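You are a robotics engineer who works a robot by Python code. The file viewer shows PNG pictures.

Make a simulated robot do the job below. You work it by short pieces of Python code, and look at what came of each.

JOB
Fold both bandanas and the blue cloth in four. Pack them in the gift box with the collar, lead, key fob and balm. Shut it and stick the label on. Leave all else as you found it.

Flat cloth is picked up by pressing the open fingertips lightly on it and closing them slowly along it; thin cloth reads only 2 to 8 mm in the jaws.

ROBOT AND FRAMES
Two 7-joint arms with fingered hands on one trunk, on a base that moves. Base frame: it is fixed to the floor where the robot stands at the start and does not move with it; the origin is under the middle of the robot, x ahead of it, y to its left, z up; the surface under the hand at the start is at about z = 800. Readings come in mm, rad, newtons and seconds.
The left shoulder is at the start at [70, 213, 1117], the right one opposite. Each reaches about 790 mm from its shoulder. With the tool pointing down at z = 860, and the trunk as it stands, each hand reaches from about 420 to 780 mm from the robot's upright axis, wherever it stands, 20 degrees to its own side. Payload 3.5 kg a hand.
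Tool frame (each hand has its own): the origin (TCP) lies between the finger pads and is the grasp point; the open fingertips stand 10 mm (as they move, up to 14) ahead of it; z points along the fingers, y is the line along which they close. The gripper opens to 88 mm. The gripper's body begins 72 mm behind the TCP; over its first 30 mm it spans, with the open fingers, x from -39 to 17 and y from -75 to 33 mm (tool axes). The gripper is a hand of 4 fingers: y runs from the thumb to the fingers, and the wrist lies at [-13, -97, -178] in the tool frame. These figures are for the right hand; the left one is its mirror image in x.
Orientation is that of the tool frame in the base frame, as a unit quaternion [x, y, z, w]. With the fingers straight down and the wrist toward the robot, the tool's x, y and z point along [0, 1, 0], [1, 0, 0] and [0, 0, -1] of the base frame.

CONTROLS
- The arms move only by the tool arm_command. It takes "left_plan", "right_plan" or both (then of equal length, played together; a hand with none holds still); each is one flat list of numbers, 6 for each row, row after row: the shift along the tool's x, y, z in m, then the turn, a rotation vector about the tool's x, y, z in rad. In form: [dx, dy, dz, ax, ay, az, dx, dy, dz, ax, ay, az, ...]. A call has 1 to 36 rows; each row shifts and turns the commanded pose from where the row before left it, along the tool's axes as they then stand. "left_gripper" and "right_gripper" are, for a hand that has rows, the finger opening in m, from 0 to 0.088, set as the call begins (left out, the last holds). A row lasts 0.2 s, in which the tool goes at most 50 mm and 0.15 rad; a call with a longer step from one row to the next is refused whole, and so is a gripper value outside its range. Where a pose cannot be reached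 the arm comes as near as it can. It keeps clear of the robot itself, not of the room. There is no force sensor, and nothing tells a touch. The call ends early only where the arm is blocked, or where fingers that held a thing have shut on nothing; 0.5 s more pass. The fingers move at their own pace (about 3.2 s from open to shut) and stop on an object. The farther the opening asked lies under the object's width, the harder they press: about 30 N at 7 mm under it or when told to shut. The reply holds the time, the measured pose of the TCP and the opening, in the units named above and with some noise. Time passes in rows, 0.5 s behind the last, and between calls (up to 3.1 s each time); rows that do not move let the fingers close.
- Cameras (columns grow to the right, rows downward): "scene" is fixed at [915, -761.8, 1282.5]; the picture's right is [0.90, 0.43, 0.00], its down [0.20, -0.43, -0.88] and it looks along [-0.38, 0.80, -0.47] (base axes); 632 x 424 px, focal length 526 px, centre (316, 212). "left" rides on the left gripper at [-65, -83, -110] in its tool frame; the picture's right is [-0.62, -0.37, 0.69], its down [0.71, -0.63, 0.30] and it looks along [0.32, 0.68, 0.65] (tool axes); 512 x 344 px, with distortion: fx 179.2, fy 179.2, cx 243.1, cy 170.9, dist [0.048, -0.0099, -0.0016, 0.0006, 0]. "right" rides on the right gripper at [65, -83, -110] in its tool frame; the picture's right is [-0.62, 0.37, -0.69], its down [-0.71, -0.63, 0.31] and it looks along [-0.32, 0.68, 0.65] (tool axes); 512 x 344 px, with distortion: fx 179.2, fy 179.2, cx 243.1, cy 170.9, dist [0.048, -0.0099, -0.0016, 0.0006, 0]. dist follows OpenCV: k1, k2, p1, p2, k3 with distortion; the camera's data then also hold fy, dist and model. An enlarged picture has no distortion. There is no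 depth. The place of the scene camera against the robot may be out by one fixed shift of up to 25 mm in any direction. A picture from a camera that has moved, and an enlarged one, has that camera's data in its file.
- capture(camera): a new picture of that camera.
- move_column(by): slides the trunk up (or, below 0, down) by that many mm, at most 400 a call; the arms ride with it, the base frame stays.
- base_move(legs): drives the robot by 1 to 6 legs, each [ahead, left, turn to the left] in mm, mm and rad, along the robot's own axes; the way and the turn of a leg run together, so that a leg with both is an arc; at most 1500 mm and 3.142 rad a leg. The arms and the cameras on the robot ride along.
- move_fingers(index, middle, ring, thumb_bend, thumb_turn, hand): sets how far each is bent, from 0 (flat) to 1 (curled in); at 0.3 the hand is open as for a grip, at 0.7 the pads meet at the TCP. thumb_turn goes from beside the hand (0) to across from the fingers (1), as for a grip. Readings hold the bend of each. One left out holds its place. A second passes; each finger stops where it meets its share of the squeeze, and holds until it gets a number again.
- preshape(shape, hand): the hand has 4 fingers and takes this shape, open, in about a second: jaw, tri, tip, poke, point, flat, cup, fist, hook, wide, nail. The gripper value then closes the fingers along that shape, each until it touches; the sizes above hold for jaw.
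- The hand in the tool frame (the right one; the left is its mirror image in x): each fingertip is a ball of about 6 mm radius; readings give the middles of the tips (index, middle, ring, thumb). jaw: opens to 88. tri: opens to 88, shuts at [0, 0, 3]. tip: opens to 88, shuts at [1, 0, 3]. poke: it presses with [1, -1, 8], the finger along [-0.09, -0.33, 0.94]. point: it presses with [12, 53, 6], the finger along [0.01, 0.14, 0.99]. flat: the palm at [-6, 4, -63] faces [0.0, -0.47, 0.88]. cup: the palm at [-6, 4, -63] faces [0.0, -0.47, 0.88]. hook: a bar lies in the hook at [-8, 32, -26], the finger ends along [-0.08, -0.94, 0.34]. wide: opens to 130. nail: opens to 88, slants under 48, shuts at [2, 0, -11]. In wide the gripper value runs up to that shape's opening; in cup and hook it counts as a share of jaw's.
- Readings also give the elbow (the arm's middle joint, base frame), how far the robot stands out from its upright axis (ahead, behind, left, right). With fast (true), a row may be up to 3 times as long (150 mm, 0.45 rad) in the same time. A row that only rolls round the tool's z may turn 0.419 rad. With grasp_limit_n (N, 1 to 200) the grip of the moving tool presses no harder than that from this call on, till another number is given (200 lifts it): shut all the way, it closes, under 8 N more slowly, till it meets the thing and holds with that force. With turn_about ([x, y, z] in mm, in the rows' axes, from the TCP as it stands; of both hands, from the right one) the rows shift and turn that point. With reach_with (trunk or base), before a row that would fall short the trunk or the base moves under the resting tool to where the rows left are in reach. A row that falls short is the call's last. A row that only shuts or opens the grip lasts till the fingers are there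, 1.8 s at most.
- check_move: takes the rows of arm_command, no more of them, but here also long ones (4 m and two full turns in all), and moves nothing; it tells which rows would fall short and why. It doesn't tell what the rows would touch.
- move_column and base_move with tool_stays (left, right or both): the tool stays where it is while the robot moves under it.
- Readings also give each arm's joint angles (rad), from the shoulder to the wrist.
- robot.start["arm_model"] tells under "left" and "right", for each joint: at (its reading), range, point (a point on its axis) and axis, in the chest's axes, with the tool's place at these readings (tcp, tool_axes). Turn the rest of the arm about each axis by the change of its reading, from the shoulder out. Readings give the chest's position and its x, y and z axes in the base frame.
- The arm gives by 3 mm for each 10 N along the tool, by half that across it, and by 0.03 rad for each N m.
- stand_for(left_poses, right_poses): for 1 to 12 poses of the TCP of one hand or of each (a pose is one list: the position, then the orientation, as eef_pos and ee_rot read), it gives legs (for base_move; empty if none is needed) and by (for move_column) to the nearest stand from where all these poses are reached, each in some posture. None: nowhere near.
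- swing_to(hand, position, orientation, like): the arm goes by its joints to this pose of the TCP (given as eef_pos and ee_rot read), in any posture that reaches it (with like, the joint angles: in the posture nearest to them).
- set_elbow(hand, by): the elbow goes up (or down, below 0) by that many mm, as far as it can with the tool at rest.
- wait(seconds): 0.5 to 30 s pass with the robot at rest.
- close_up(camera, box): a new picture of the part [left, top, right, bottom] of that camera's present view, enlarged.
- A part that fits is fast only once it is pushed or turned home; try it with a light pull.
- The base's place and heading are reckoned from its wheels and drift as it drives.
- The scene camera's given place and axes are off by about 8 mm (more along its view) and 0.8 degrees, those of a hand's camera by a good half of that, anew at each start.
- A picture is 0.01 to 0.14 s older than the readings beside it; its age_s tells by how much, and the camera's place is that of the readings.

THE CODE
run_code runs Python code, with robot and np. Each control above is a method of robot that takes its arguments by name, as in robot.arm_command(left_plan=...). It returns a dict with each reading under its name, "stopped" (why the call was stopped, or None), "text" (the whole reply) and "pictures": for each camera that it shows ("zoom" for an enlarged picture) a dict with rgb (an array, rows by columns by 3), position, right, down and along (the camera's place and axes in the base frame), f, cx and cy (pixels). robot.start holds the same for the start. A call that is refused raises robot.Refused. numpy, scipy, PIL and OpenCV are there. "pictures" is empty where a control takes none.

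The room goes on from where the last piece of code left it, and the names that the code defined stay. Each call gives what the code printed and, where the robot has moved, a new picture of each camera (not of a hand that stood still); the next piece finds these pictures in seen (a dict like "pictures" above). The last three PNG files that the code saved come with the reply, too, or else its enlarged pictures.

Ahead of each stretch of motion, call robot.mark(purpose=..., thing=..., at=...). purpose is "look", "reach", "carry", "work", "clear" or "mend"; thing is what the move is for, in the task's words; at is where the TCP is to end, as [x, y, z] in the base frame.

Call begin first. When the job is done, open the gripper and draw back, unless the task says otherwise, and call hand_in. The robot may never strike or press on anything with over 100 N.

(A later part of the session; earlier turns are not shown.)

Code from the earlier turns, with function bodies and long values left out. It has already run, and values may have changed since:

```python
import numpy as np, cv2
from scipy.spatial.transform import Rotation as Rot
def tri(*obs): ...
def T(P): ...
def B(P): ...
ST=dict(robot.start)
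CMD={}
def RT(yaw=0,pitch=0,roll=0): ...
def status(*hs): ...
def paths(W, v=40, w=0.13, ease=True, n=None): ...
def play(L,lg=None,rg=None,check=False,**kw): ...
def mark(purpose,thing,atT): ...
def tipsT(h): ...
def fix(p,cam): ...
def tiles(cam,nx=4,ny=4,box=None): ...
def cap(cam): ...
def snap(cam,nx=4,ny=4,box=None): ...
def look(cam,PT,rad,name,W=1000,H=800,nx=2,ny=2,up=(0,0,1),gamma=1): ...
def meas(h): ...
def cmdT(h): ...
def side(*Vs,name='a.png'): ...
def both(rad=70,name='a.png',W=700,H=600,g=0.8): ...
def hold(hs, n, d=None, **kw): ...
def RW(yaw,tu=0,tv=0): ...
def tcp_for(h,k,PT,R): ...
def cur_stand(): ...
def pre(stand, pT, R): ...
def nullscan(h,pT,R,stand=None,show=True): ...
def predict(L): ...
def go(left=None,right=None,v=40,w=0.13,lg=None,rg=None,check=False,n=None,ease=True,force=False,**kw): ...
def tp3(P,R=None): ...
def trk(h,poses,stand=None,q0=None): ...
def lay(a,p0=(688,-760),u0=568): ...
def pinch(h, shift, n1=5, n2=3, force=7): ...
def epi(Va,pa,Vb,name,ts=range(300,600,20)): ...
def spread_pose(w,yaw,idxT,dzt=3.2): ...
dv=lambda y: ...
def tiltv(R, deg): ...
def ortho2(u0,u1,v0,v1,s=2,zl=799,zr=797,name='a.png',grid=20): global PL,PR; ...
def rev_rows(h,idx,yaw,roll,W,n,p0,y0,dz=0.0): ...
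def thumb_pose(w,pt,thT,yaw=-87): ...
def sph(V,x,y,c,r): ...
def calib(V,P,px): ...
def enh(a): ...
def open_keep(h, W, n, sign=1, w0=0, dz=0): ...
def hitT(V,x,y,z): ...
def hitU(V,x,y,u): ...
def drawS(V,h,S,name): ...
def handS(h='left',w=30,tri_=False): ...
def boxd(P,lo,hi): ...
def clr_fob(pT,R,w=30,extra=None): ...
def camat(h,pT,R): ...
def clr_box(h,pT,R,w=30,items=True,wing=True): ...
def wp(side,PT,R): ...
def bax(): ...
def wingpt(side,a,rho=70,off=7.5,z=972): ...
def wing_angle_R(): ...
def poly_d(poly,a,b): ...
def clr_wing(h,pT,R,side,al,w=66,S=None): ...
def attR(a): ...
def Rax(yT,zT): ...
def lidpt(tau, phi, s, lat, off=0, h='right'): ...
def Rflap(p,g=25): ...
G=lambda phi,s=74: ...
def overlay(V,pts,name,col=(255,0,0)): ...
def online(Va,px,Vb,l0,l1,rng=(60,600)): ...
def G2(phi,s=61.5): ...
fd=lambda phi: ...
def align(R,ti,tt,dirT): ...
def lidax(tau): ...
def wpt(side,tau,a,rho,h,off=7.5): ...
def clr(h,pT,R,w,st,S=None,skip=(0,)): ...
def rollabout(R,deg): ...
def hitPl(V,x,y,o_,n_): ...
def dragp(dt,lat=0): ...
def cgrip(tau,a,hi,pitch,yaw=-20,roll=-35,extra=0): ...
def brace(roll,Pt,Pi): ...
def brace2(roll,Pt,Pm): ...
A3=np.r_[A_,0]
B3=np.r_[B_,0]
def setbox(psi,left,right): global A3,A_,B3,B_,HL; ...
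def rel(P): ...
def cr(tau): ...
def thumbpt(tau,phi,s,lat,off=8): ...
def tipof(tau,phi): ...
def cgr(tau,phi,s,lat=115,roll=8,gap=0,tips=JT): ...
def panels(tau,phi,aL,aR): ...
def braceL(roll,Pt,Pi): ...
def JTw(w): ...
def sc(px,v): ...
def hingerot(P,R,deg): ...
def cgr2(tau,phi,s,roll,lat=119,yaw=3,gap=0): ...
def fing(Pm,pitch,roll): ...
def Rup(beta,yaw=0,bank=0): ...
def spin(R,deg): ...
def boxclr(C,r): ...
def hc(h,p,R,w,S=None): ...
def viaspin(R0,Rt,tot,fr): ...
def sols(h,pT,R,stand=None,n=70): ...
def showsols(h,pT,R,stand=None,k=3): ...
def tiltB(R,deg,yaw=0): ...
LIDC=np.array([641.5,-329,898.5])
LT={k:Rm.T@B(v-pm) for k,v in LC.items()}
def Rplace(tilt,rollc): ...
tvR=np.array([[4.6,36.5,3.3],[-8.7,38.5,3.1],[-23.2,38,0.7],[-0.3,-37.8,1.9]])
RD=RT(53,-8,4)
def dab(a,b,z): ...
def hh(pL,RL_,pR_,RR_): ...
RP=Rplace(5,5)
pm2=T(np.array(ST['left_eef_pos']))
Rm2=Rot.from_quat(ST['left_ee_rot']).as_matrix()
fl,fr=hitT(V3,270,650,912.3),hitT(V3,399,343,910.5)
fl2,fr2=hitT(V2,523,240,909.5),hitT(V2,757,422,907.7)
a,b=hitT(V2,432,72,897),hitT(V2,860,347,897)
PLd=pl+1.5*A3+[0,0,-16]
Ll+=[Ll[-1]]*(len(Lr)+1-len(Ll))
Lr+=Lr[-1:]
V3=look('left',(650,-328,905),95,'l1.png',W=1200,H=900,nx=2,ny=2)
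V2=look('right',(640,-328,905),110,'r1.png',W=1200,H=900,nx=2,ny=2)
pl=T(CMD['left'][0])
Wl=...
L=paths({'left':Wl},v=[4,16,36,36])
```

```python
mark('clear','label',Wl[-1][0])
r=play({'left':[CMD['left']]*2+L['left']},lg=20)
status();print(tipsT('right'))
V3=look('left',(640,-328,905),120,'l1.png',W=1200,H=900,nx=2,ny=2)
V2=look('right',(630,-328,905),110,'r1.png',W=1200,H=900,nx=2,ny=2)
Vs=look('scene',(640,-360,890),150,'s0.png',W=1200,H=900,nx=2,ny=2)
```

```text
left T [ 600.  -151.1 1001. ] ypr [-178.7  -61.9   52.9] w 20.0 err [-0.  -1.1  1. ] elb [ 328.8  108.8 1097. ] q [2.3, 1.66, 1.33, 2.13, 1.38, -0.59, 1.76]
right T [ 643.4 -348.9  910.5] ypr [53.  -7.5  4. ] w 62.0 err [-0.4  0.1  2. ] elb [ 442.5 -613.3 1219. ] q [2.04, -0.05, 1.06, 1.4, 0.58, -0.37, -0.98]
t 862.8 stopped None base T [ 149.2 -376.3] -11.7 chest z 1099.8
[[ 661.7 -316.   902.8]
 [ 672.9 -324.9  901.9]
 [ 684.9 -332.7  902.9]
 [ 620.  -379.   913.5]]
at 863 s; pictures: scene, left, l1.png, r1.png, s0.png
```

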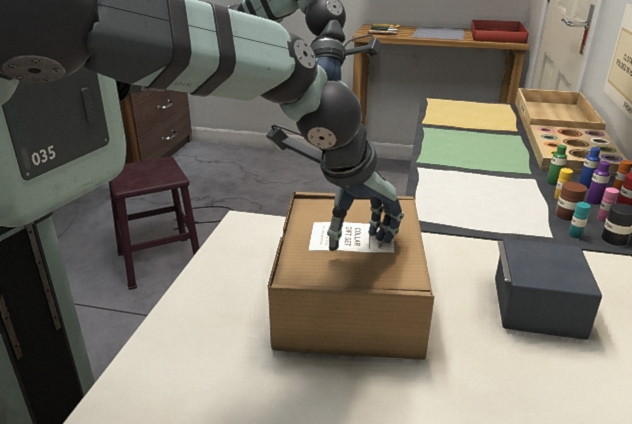

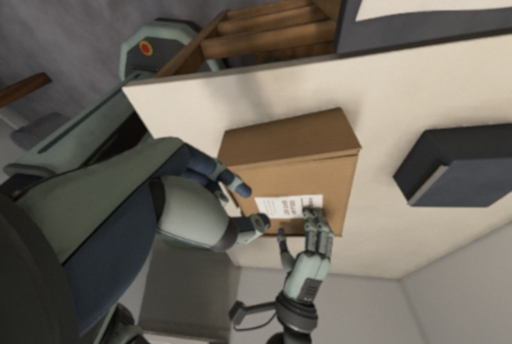

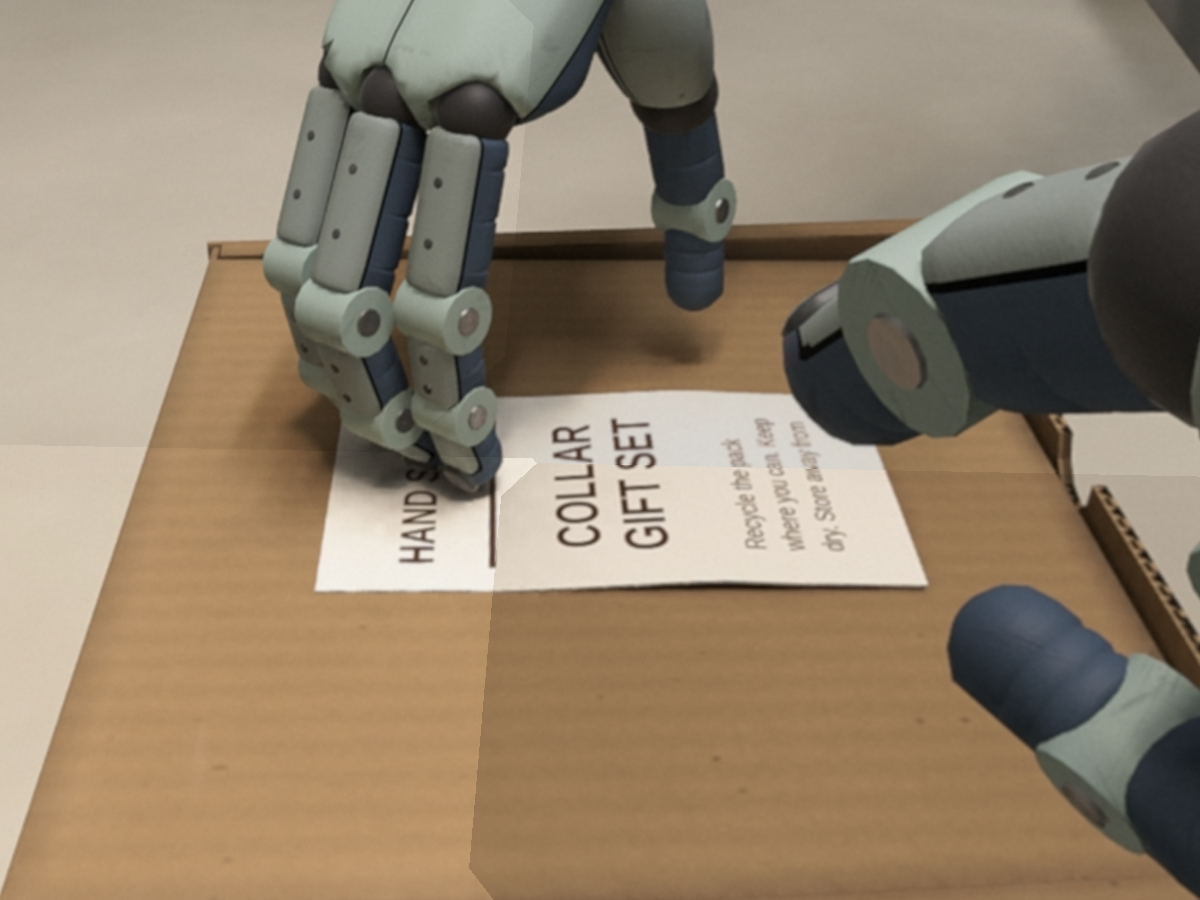

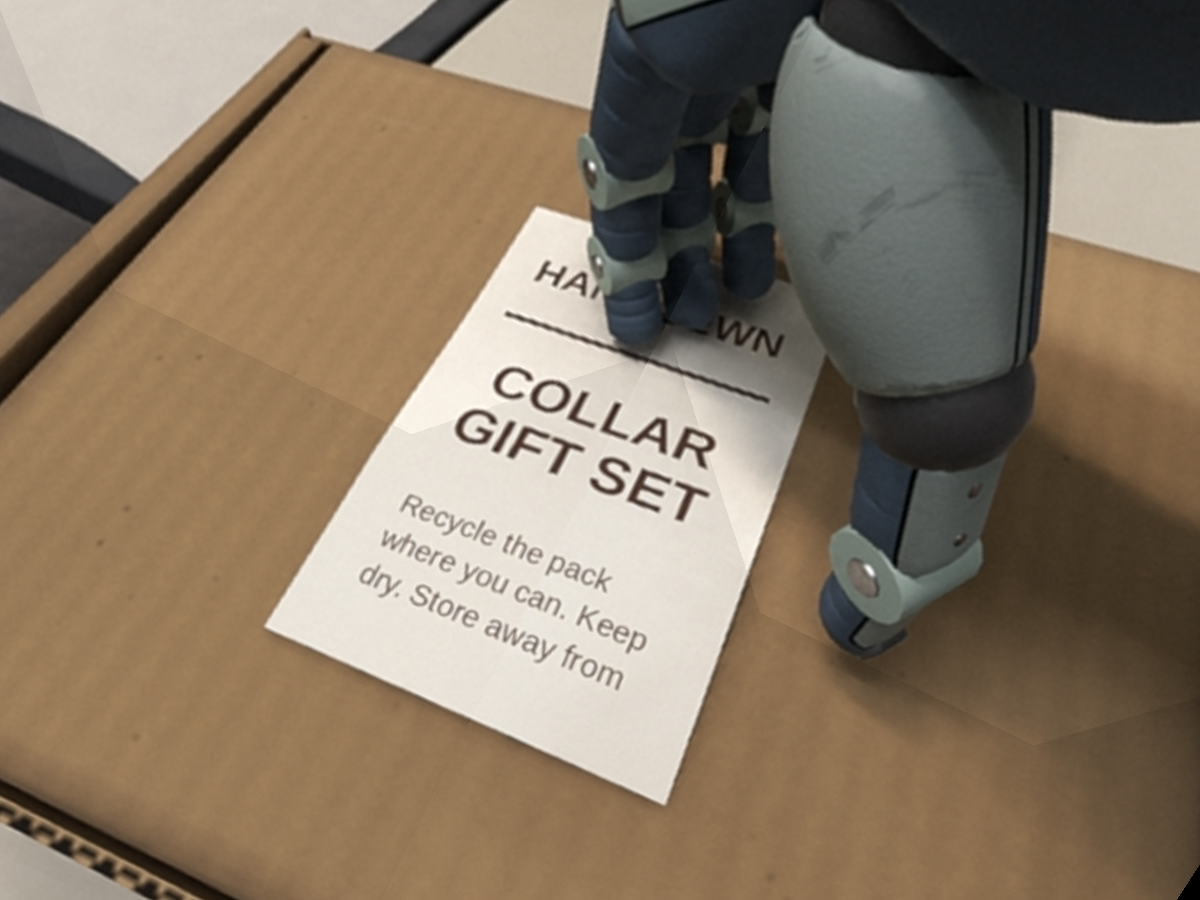

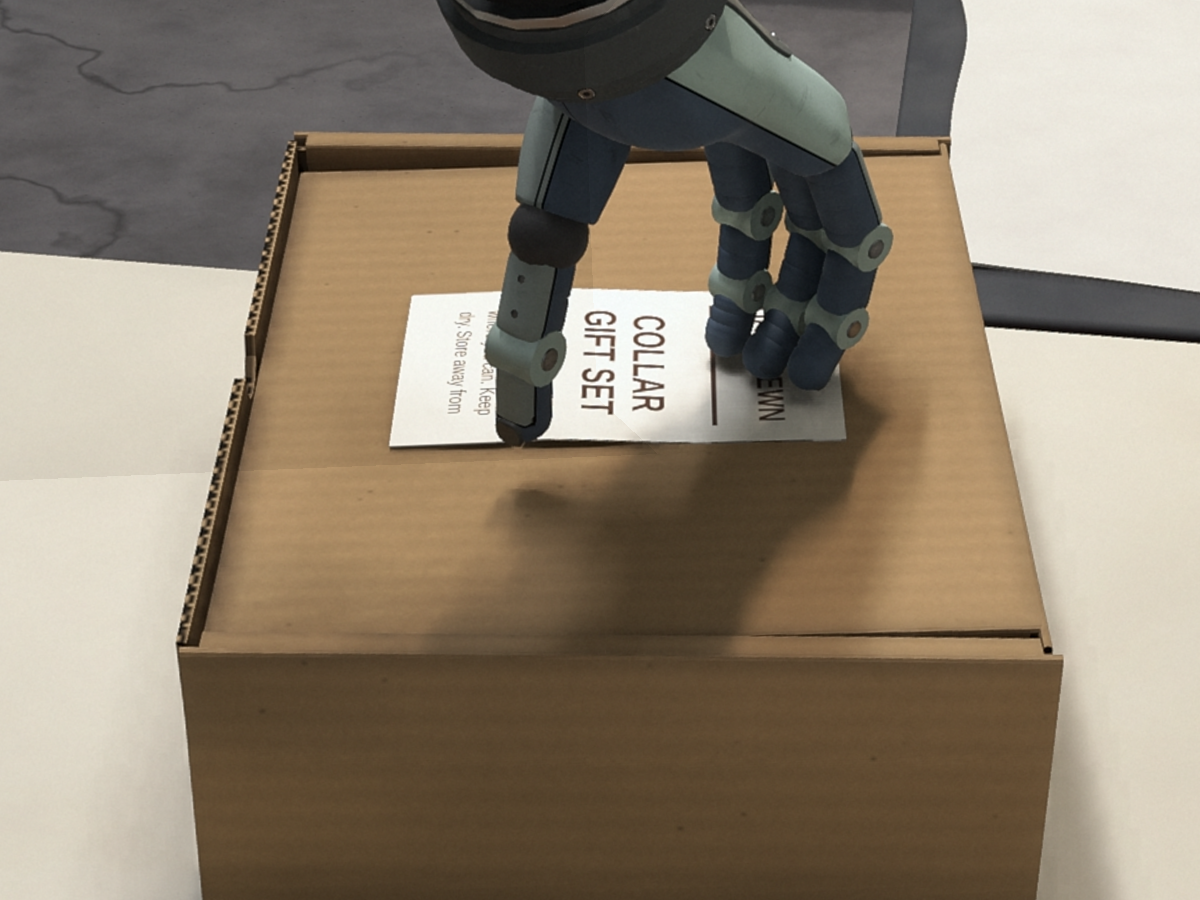

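```python
def dabs(seq,zup=909):
    rows=[];p,R=CMD['right'];last=None
    cur=T(p)+T(R@tvR[1])-(LIDC*[1,1,0]+[-5,0,0]);a0,b0=cur@A3,cur@B3
    for a,b,z in seq:
        rows+=[dab(a0+.12*(a-a0),b0+.12*(b-b0),zup-2),dab(a0+.6*(a-a0),b0+.6*(b-b0),zup+1),dab(a,b,zup-4),dab(a,b,z),dab(a,b,z)];a0,b0=a,b
    return [(B(p),R) for p,R in rows]
mark('work','label (press it on)',dab(-3,0,896)[0])
r=play({'right':dabs([(-3,0,896)],910)})
status();print(tipsT('right'))
V3=look('left',(635,-328,900),90,'l1.png',W=1200,H=900,nx=2,ny=2)
Vs=look('scene',(640,-360,890),150,'s0.png',W=1200,H=900,nx=2,ny=2)
```

```text
left T [ 600.1 -151.  1000.8] ypr [-178.8  -61.9   52.9] w 20.0 err [ 0.1 -1.   0.8] elb [ 329.1  109.8 1097.1] q [2.3, 1.66, 1.33, 2.13, 1.37, -0.59, 1.76]
right T [ 604.6 -353.6  908.4] ypr [52.9 -7.3  4. ] w 61.6 err [0.5 0.7 3.4] elb [ 434.5 -634.9 1232. ] q [2.08, 0.03, 1.09, 1.62, 0.57, -0.25, -0.9]
t 864.2 stopped None base T [ 149.2 -376.3] -11.7 chest z 1099.9
[[ 623.  -320.7  900.8]
 [ 633.8 -330.1  901.6]
 [ 646.2 -337.4  901. ]
 [ 581.2 -383.7  911.2]]
at 864 s; pictures: scene, right, l1.png, s0.png
```

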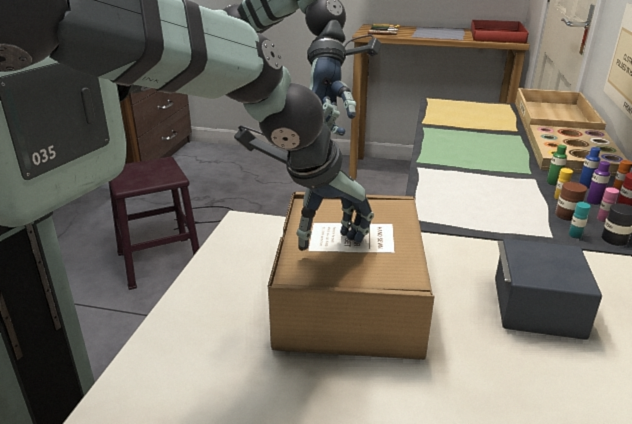

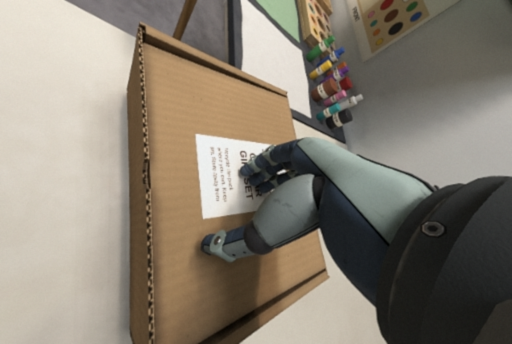

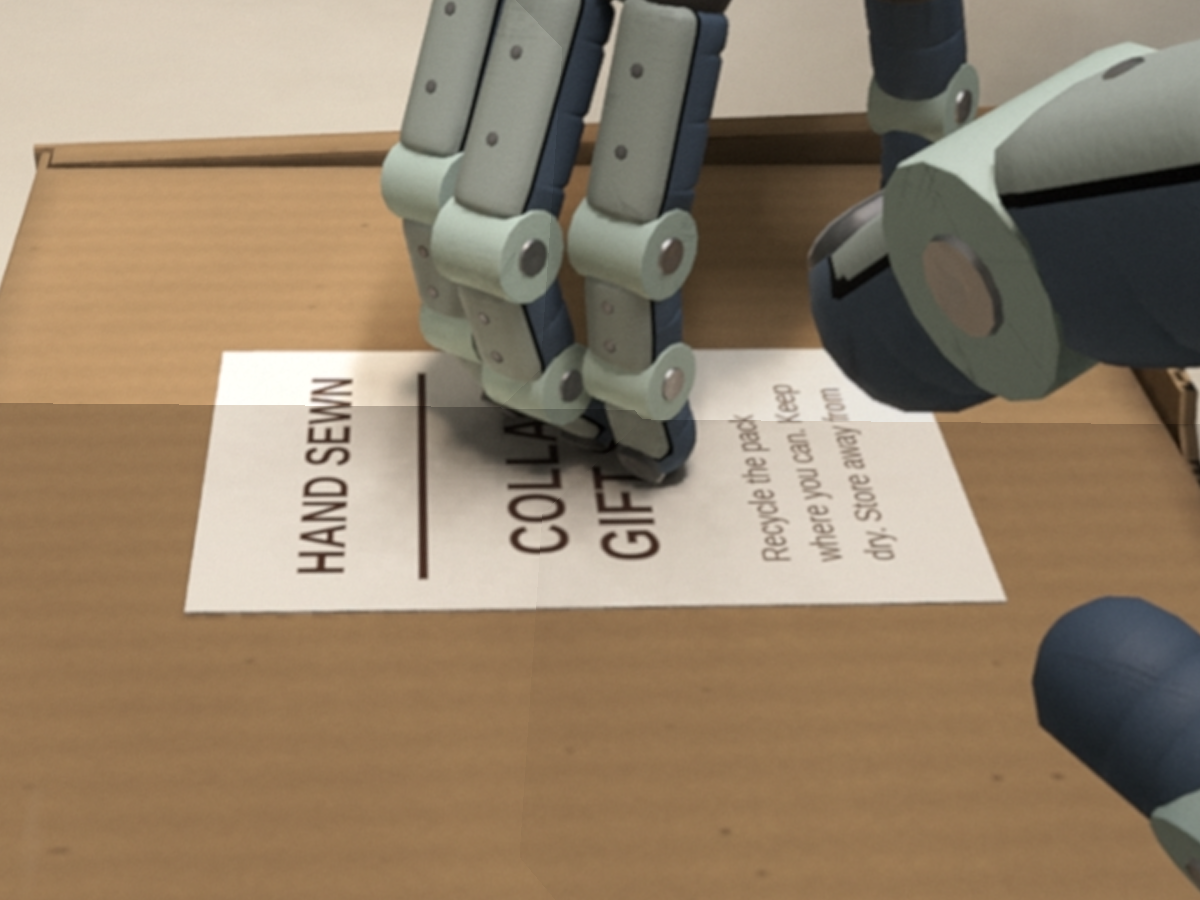

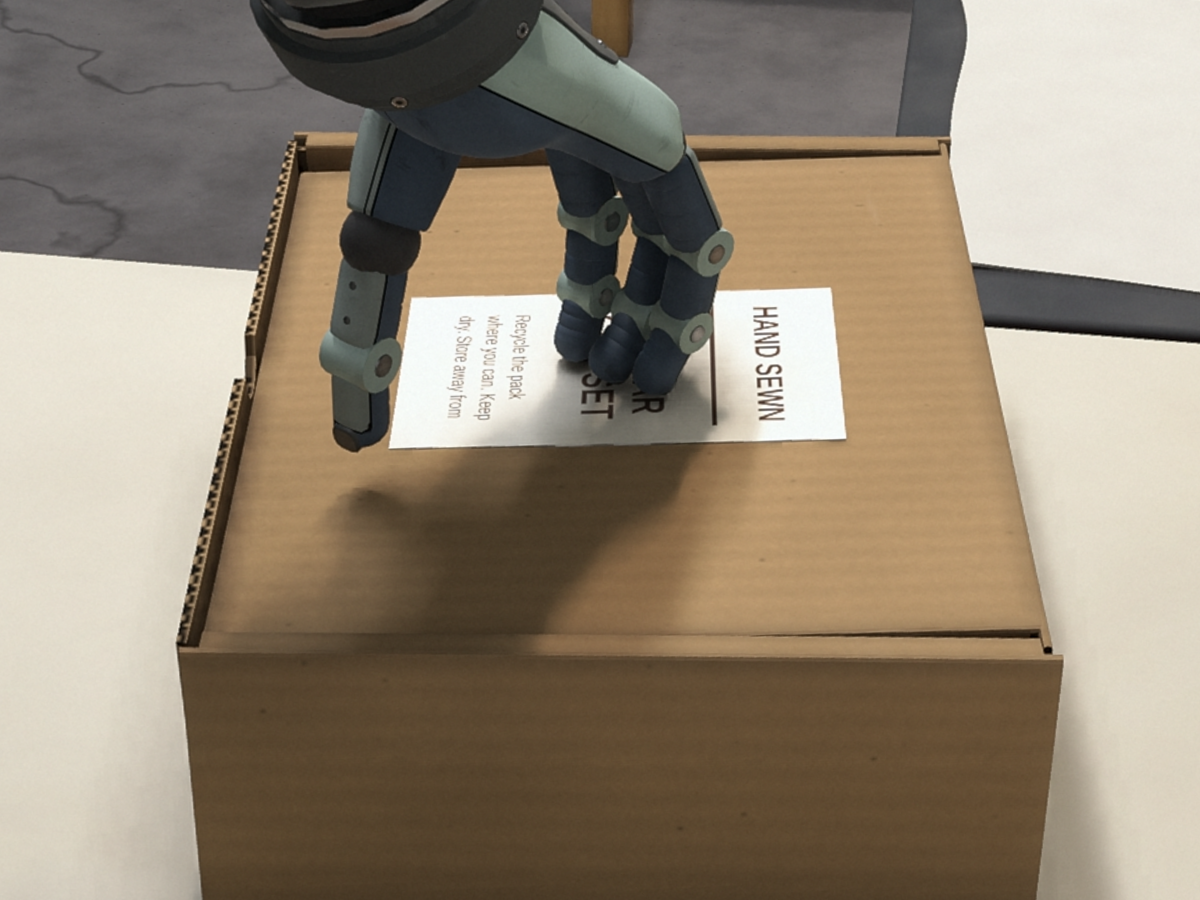

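```python
zc=lambda a:895.7+a*0.046
seq=[(a,b,zc(a)) for a,b in [(-38,17),(-38,-17),(-1,-23),(36,-23),(36,23),(-1,23)]]
mark('work','label (press it on)',dab(*seq[-1])[0])
r=play({'right':dabs(seq,910)})
status();print(tipsT('right'))
Vs=look('scene',(640,-360,890),150,'s0.png',W=1200,H=900,nx=2,ny=2)
```

```text
left T [ 600.5 -150.3 1001. ] ypr [-178.8  -61.9   52.9] w 20.0 err [ 0.5 -0.3  1. ] elb [ 328.9  108.8 1097. ] q [2.3, 1.66, 1.34, 2.13, 1.38, -0.59, 1.76]
right T [ 603.1 -330.2  908.7] ypr [52.8 -7.4  4. ] w 61.6 err [0.1 1.1 4. ] elb [ 439.2 -617.6 1226. ] q [2.05, -0.03, 1.13, 1.57, 0.61, -0.25, -0.89]
t 870.4 stopped None base T [ 149.2 -376.3] -11.7 chest z 1100.2
[[ 621.5 -297.3  901.1]
 [ 632.3 -306.7  901.8]
 [ 644.7 -314.1  901.2]
 [ 579.7 -360.3  911.6]]
at 870 s; pictures: scene, right, s0.png
```

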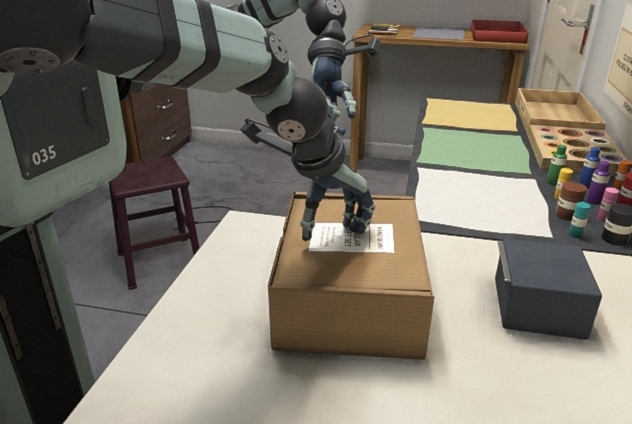

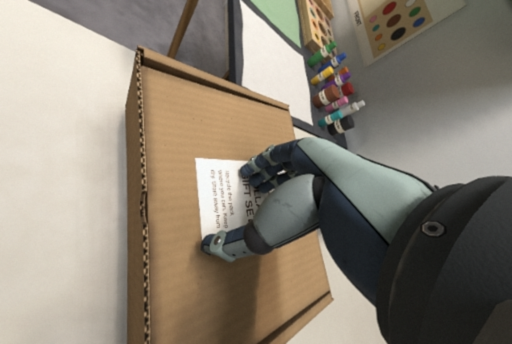

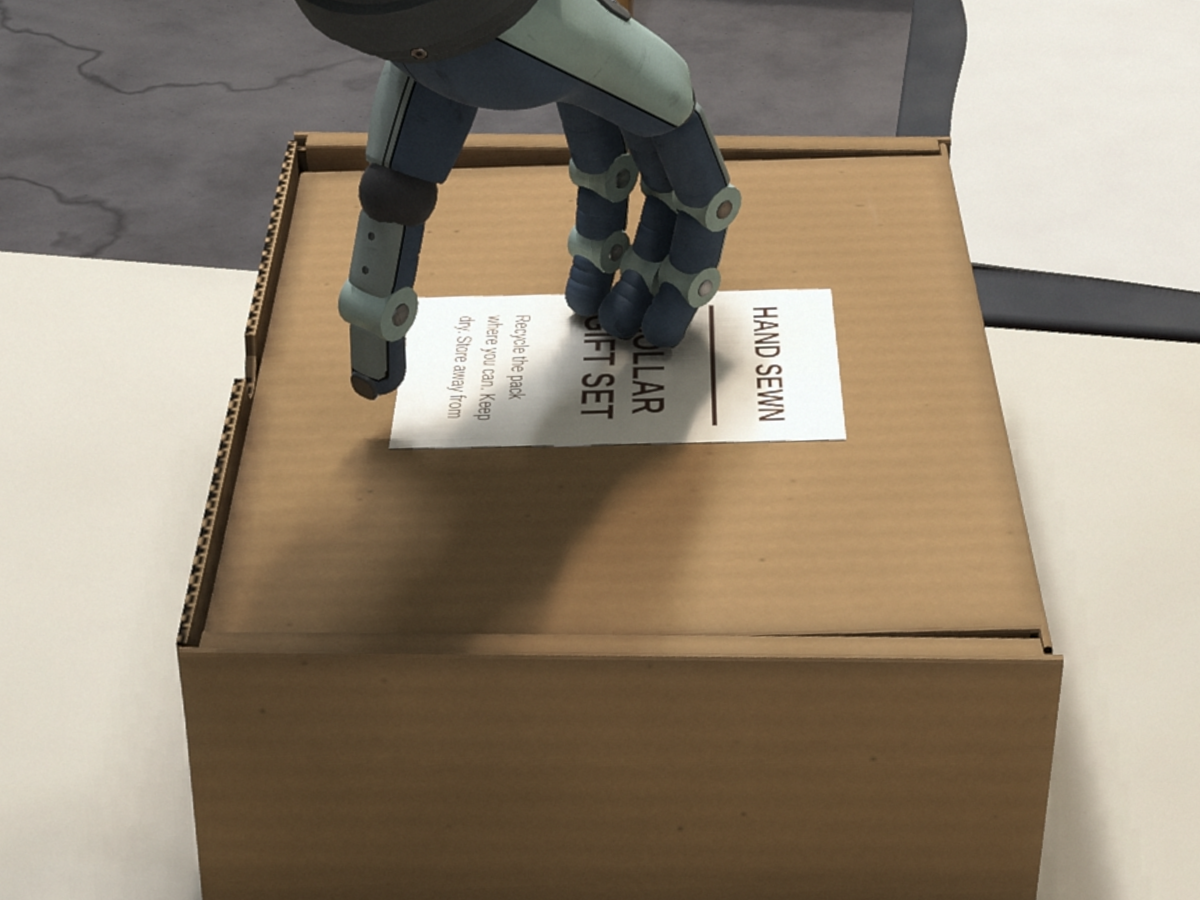

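```python
p0=T(CMD['right'][0]);pl=T(CMD['left'][0])
Wr=[(p0+[0,-2,28],RD),(np.array([560,-420,1010.]),RT(40,-6,7)),(np.array([520,-500,1040.]),RT(28,-5,10))]
Lr=paths({'right':Wr},v=[16,40,40])['right']
Ll=paths({'left':[(pl+[5,25,30],RP)]},n=len(Lr))['left']
print(predict({'right':Lr,'left':Ll}))
mark('clear','gift box',Wr[-1][0])
r=play({'right':Lr,'left':Ll},rg=84,lg=70)
status()
Vs=look('scene',(640,-350,880),170,'s0.png',W=1300,H=950,nx=3,ny=3)
V2=look('right',(635,-328,890),170,'r1.png',W=1200,H=900,nx=3,ny=3)
V3=look('left',(635,-328,890),170,'l1.png',W=1200,H=900,nx=3,ny=3)
```

```text
{'right': ({'shelf': np.float64(148.06097734167918)}, np.float64(0.4166286523034901)), 'left': ({'shelf': np.float64(657.5478519462217)}, np.float64(0.49384191142997685))}
left T [ 604.6 -125.5 1030.6] ypr [-178.7  -61.9   52.9] w 71.2 err [-0.4 -0.5  0.6] elb [ 328.8  108.8 1116.1] q [1.6, 1.63, 2.1, 2.01, 1.47, -0.68, 1.66]
right T [ 519.7 -500.3 1039.1] ypr [28.1 -5.1 10.1] w 81.2 err [-0.3 -0.3 -0.9] elb [ 303.2 -789.5 1282.1] q [2.43, 0.67, 1.24, 2.17, 0.86, -0.32, -0.5]
t 873.1 stopped None base T [ 149.2 -376.3] -11.7 chest z 1100.6
at 873 s; pictures: scene, right, left, s0.png, r1.png, l1.png
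```

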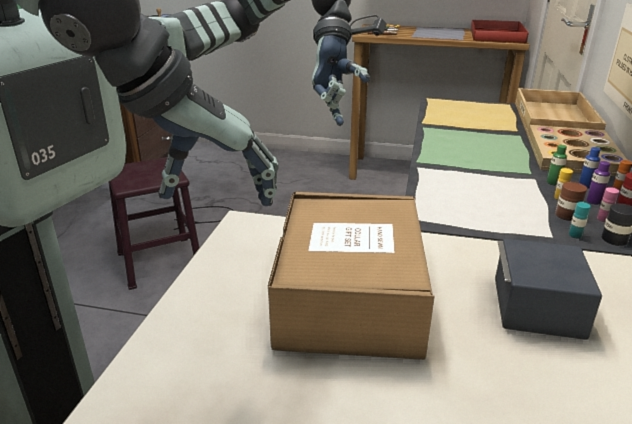

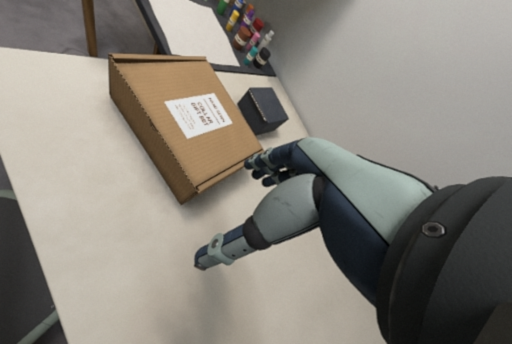

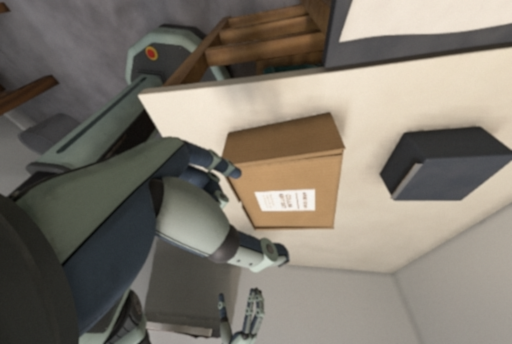

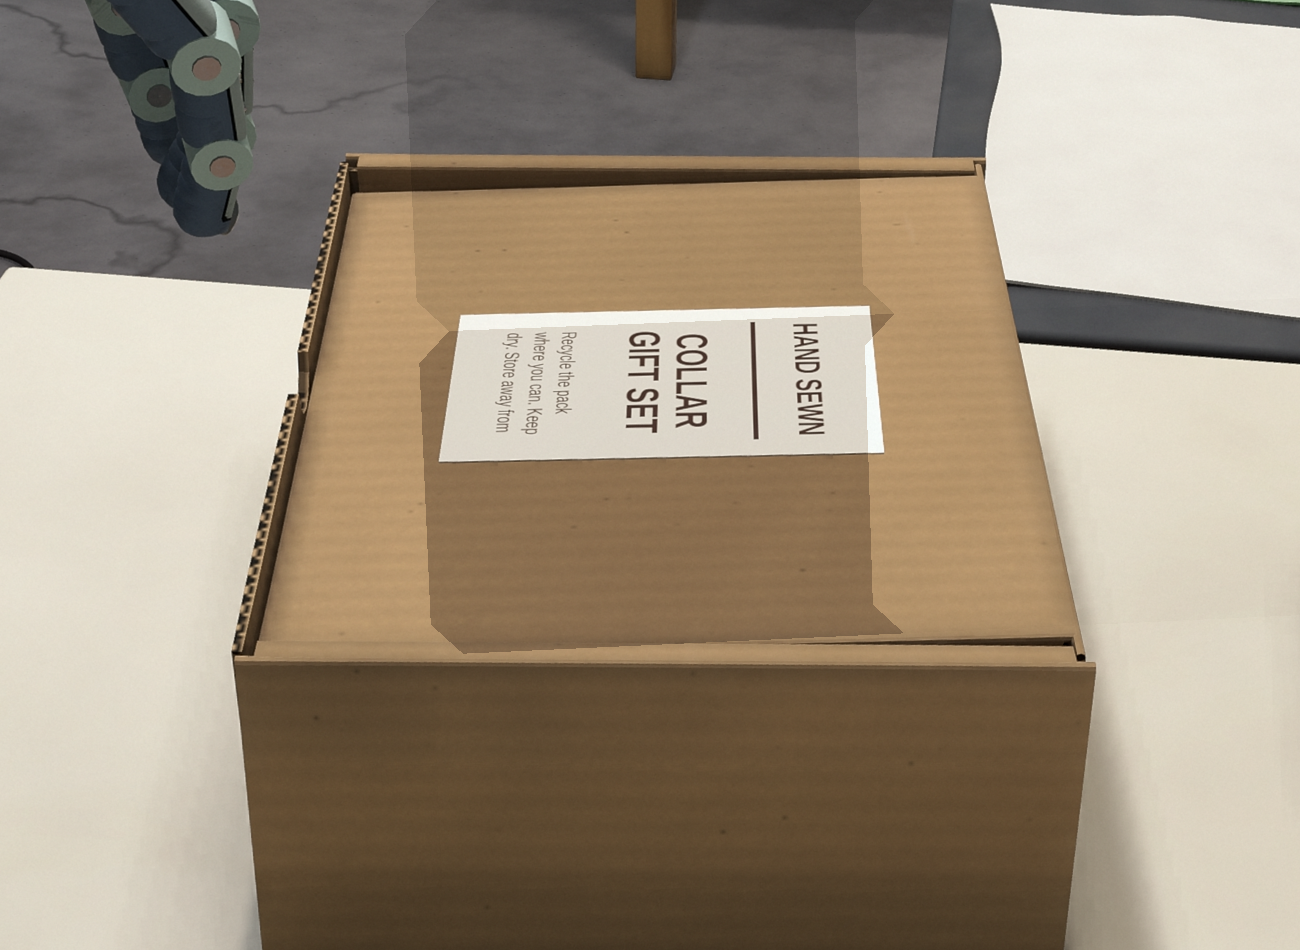

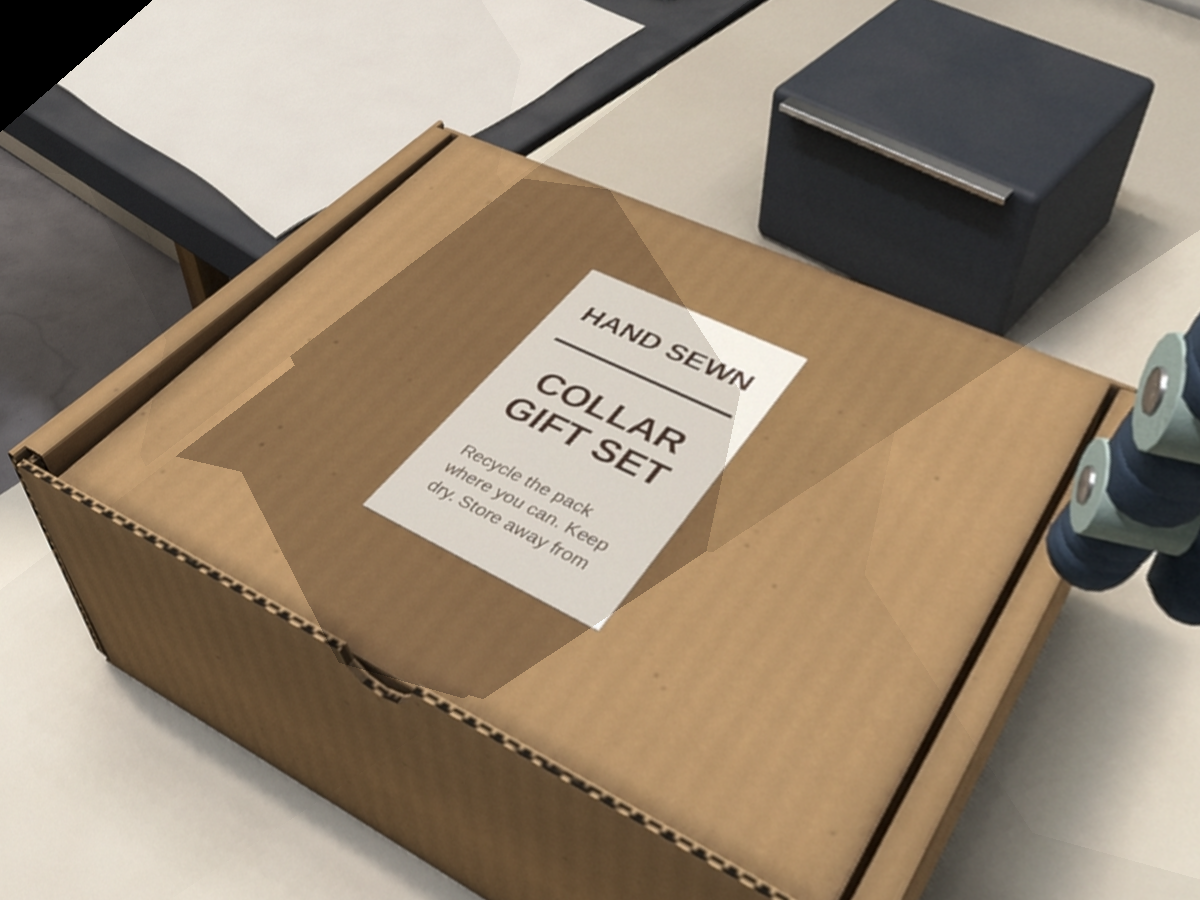

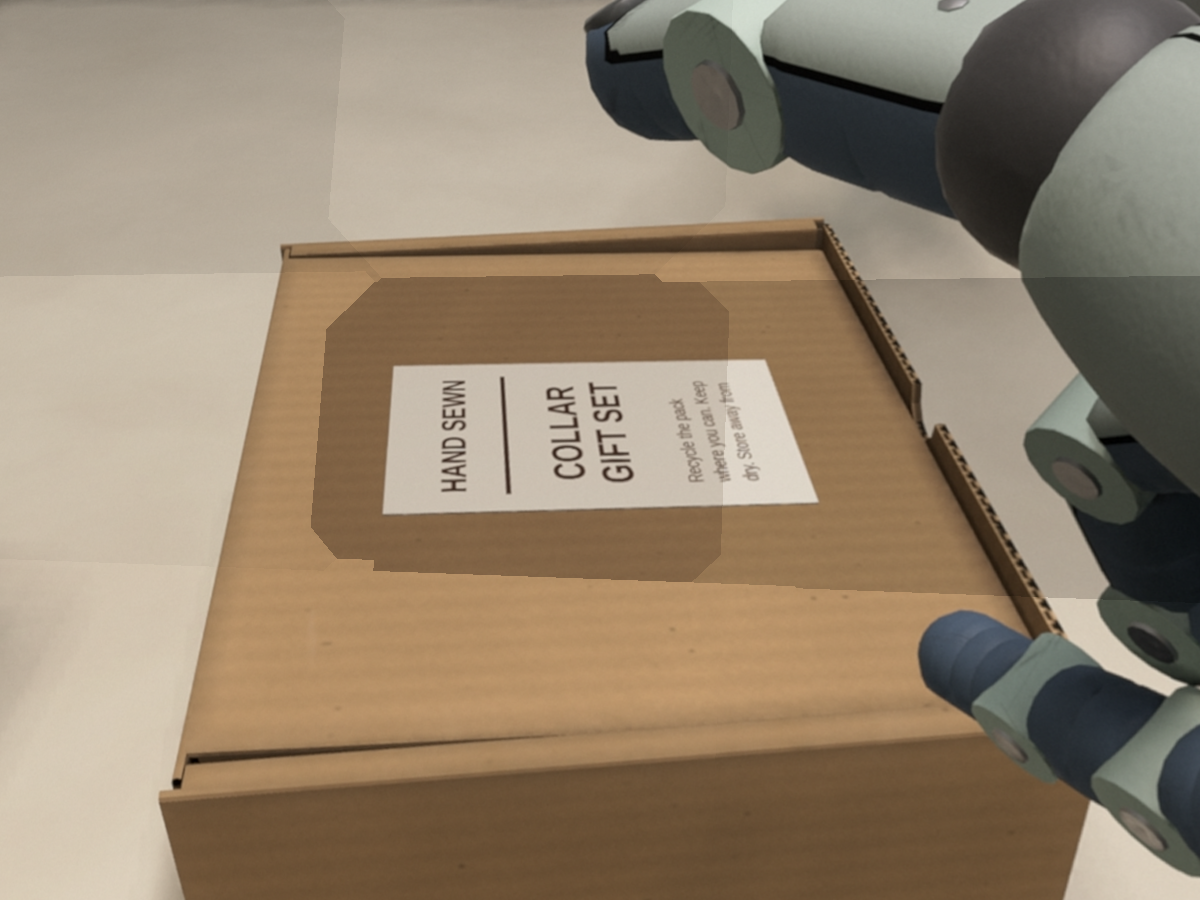

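```python
from PIL import Image
r = robot.capture(camera='scene')
p = r['pictures']['scene']
Image.fromarray(np.asarray(p['rgb']).astype('uint8')).resize((1264,848), Image.LANCZOS).save('final_scene.png')
try:
    look('scene',(640,-350,880),170,'s0.png')
except Exception as e:
    print('look failed', e)
print(r['text'][:1500])
```

```text
taken
at 873 s; pictures: final_scene.png, s0.png
```

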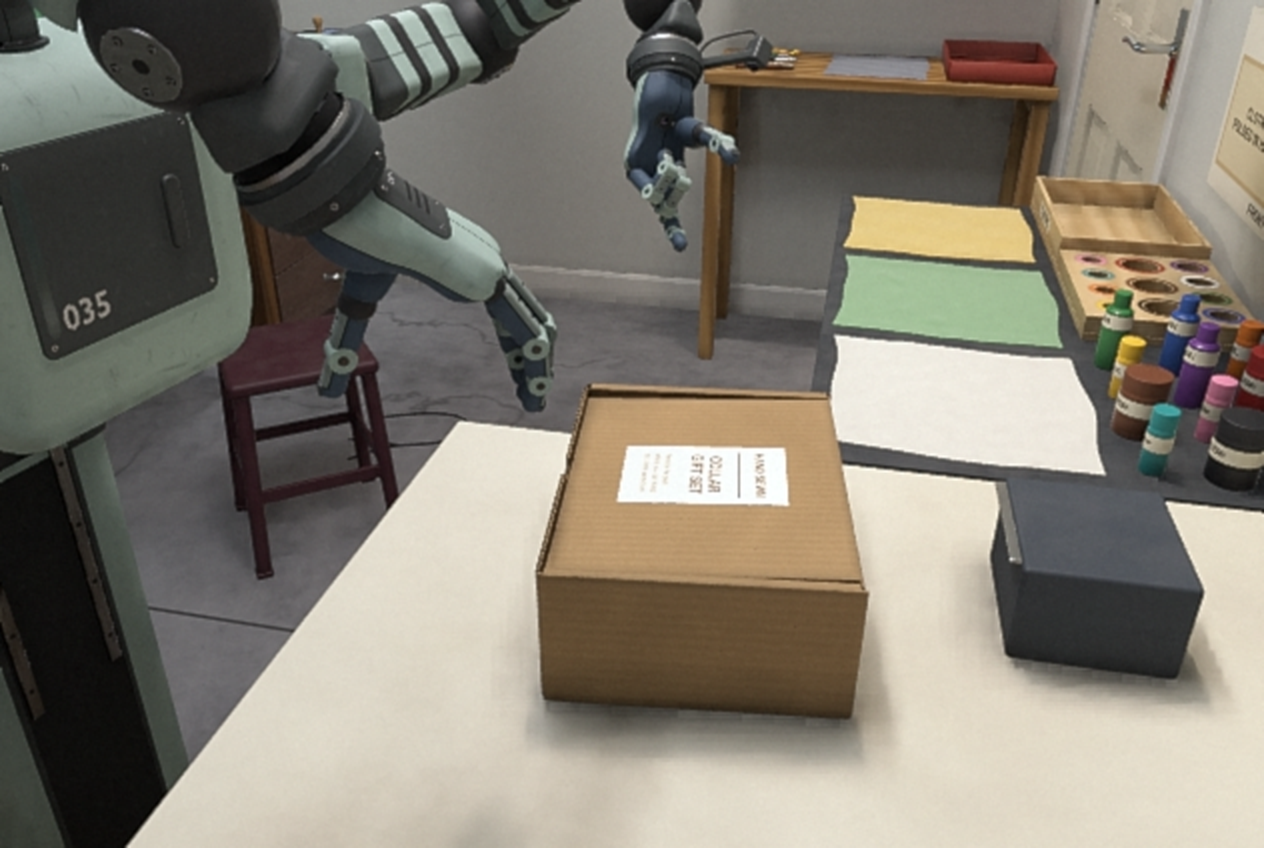

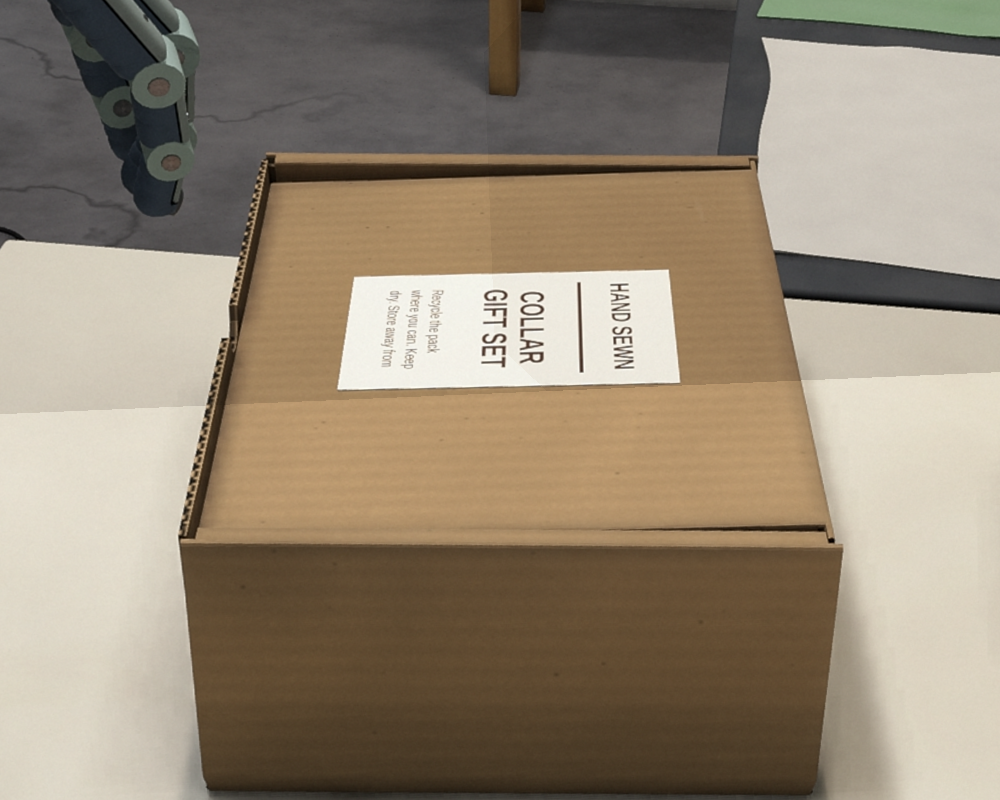

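Request:
hand_in()

```text
Handed in.
```

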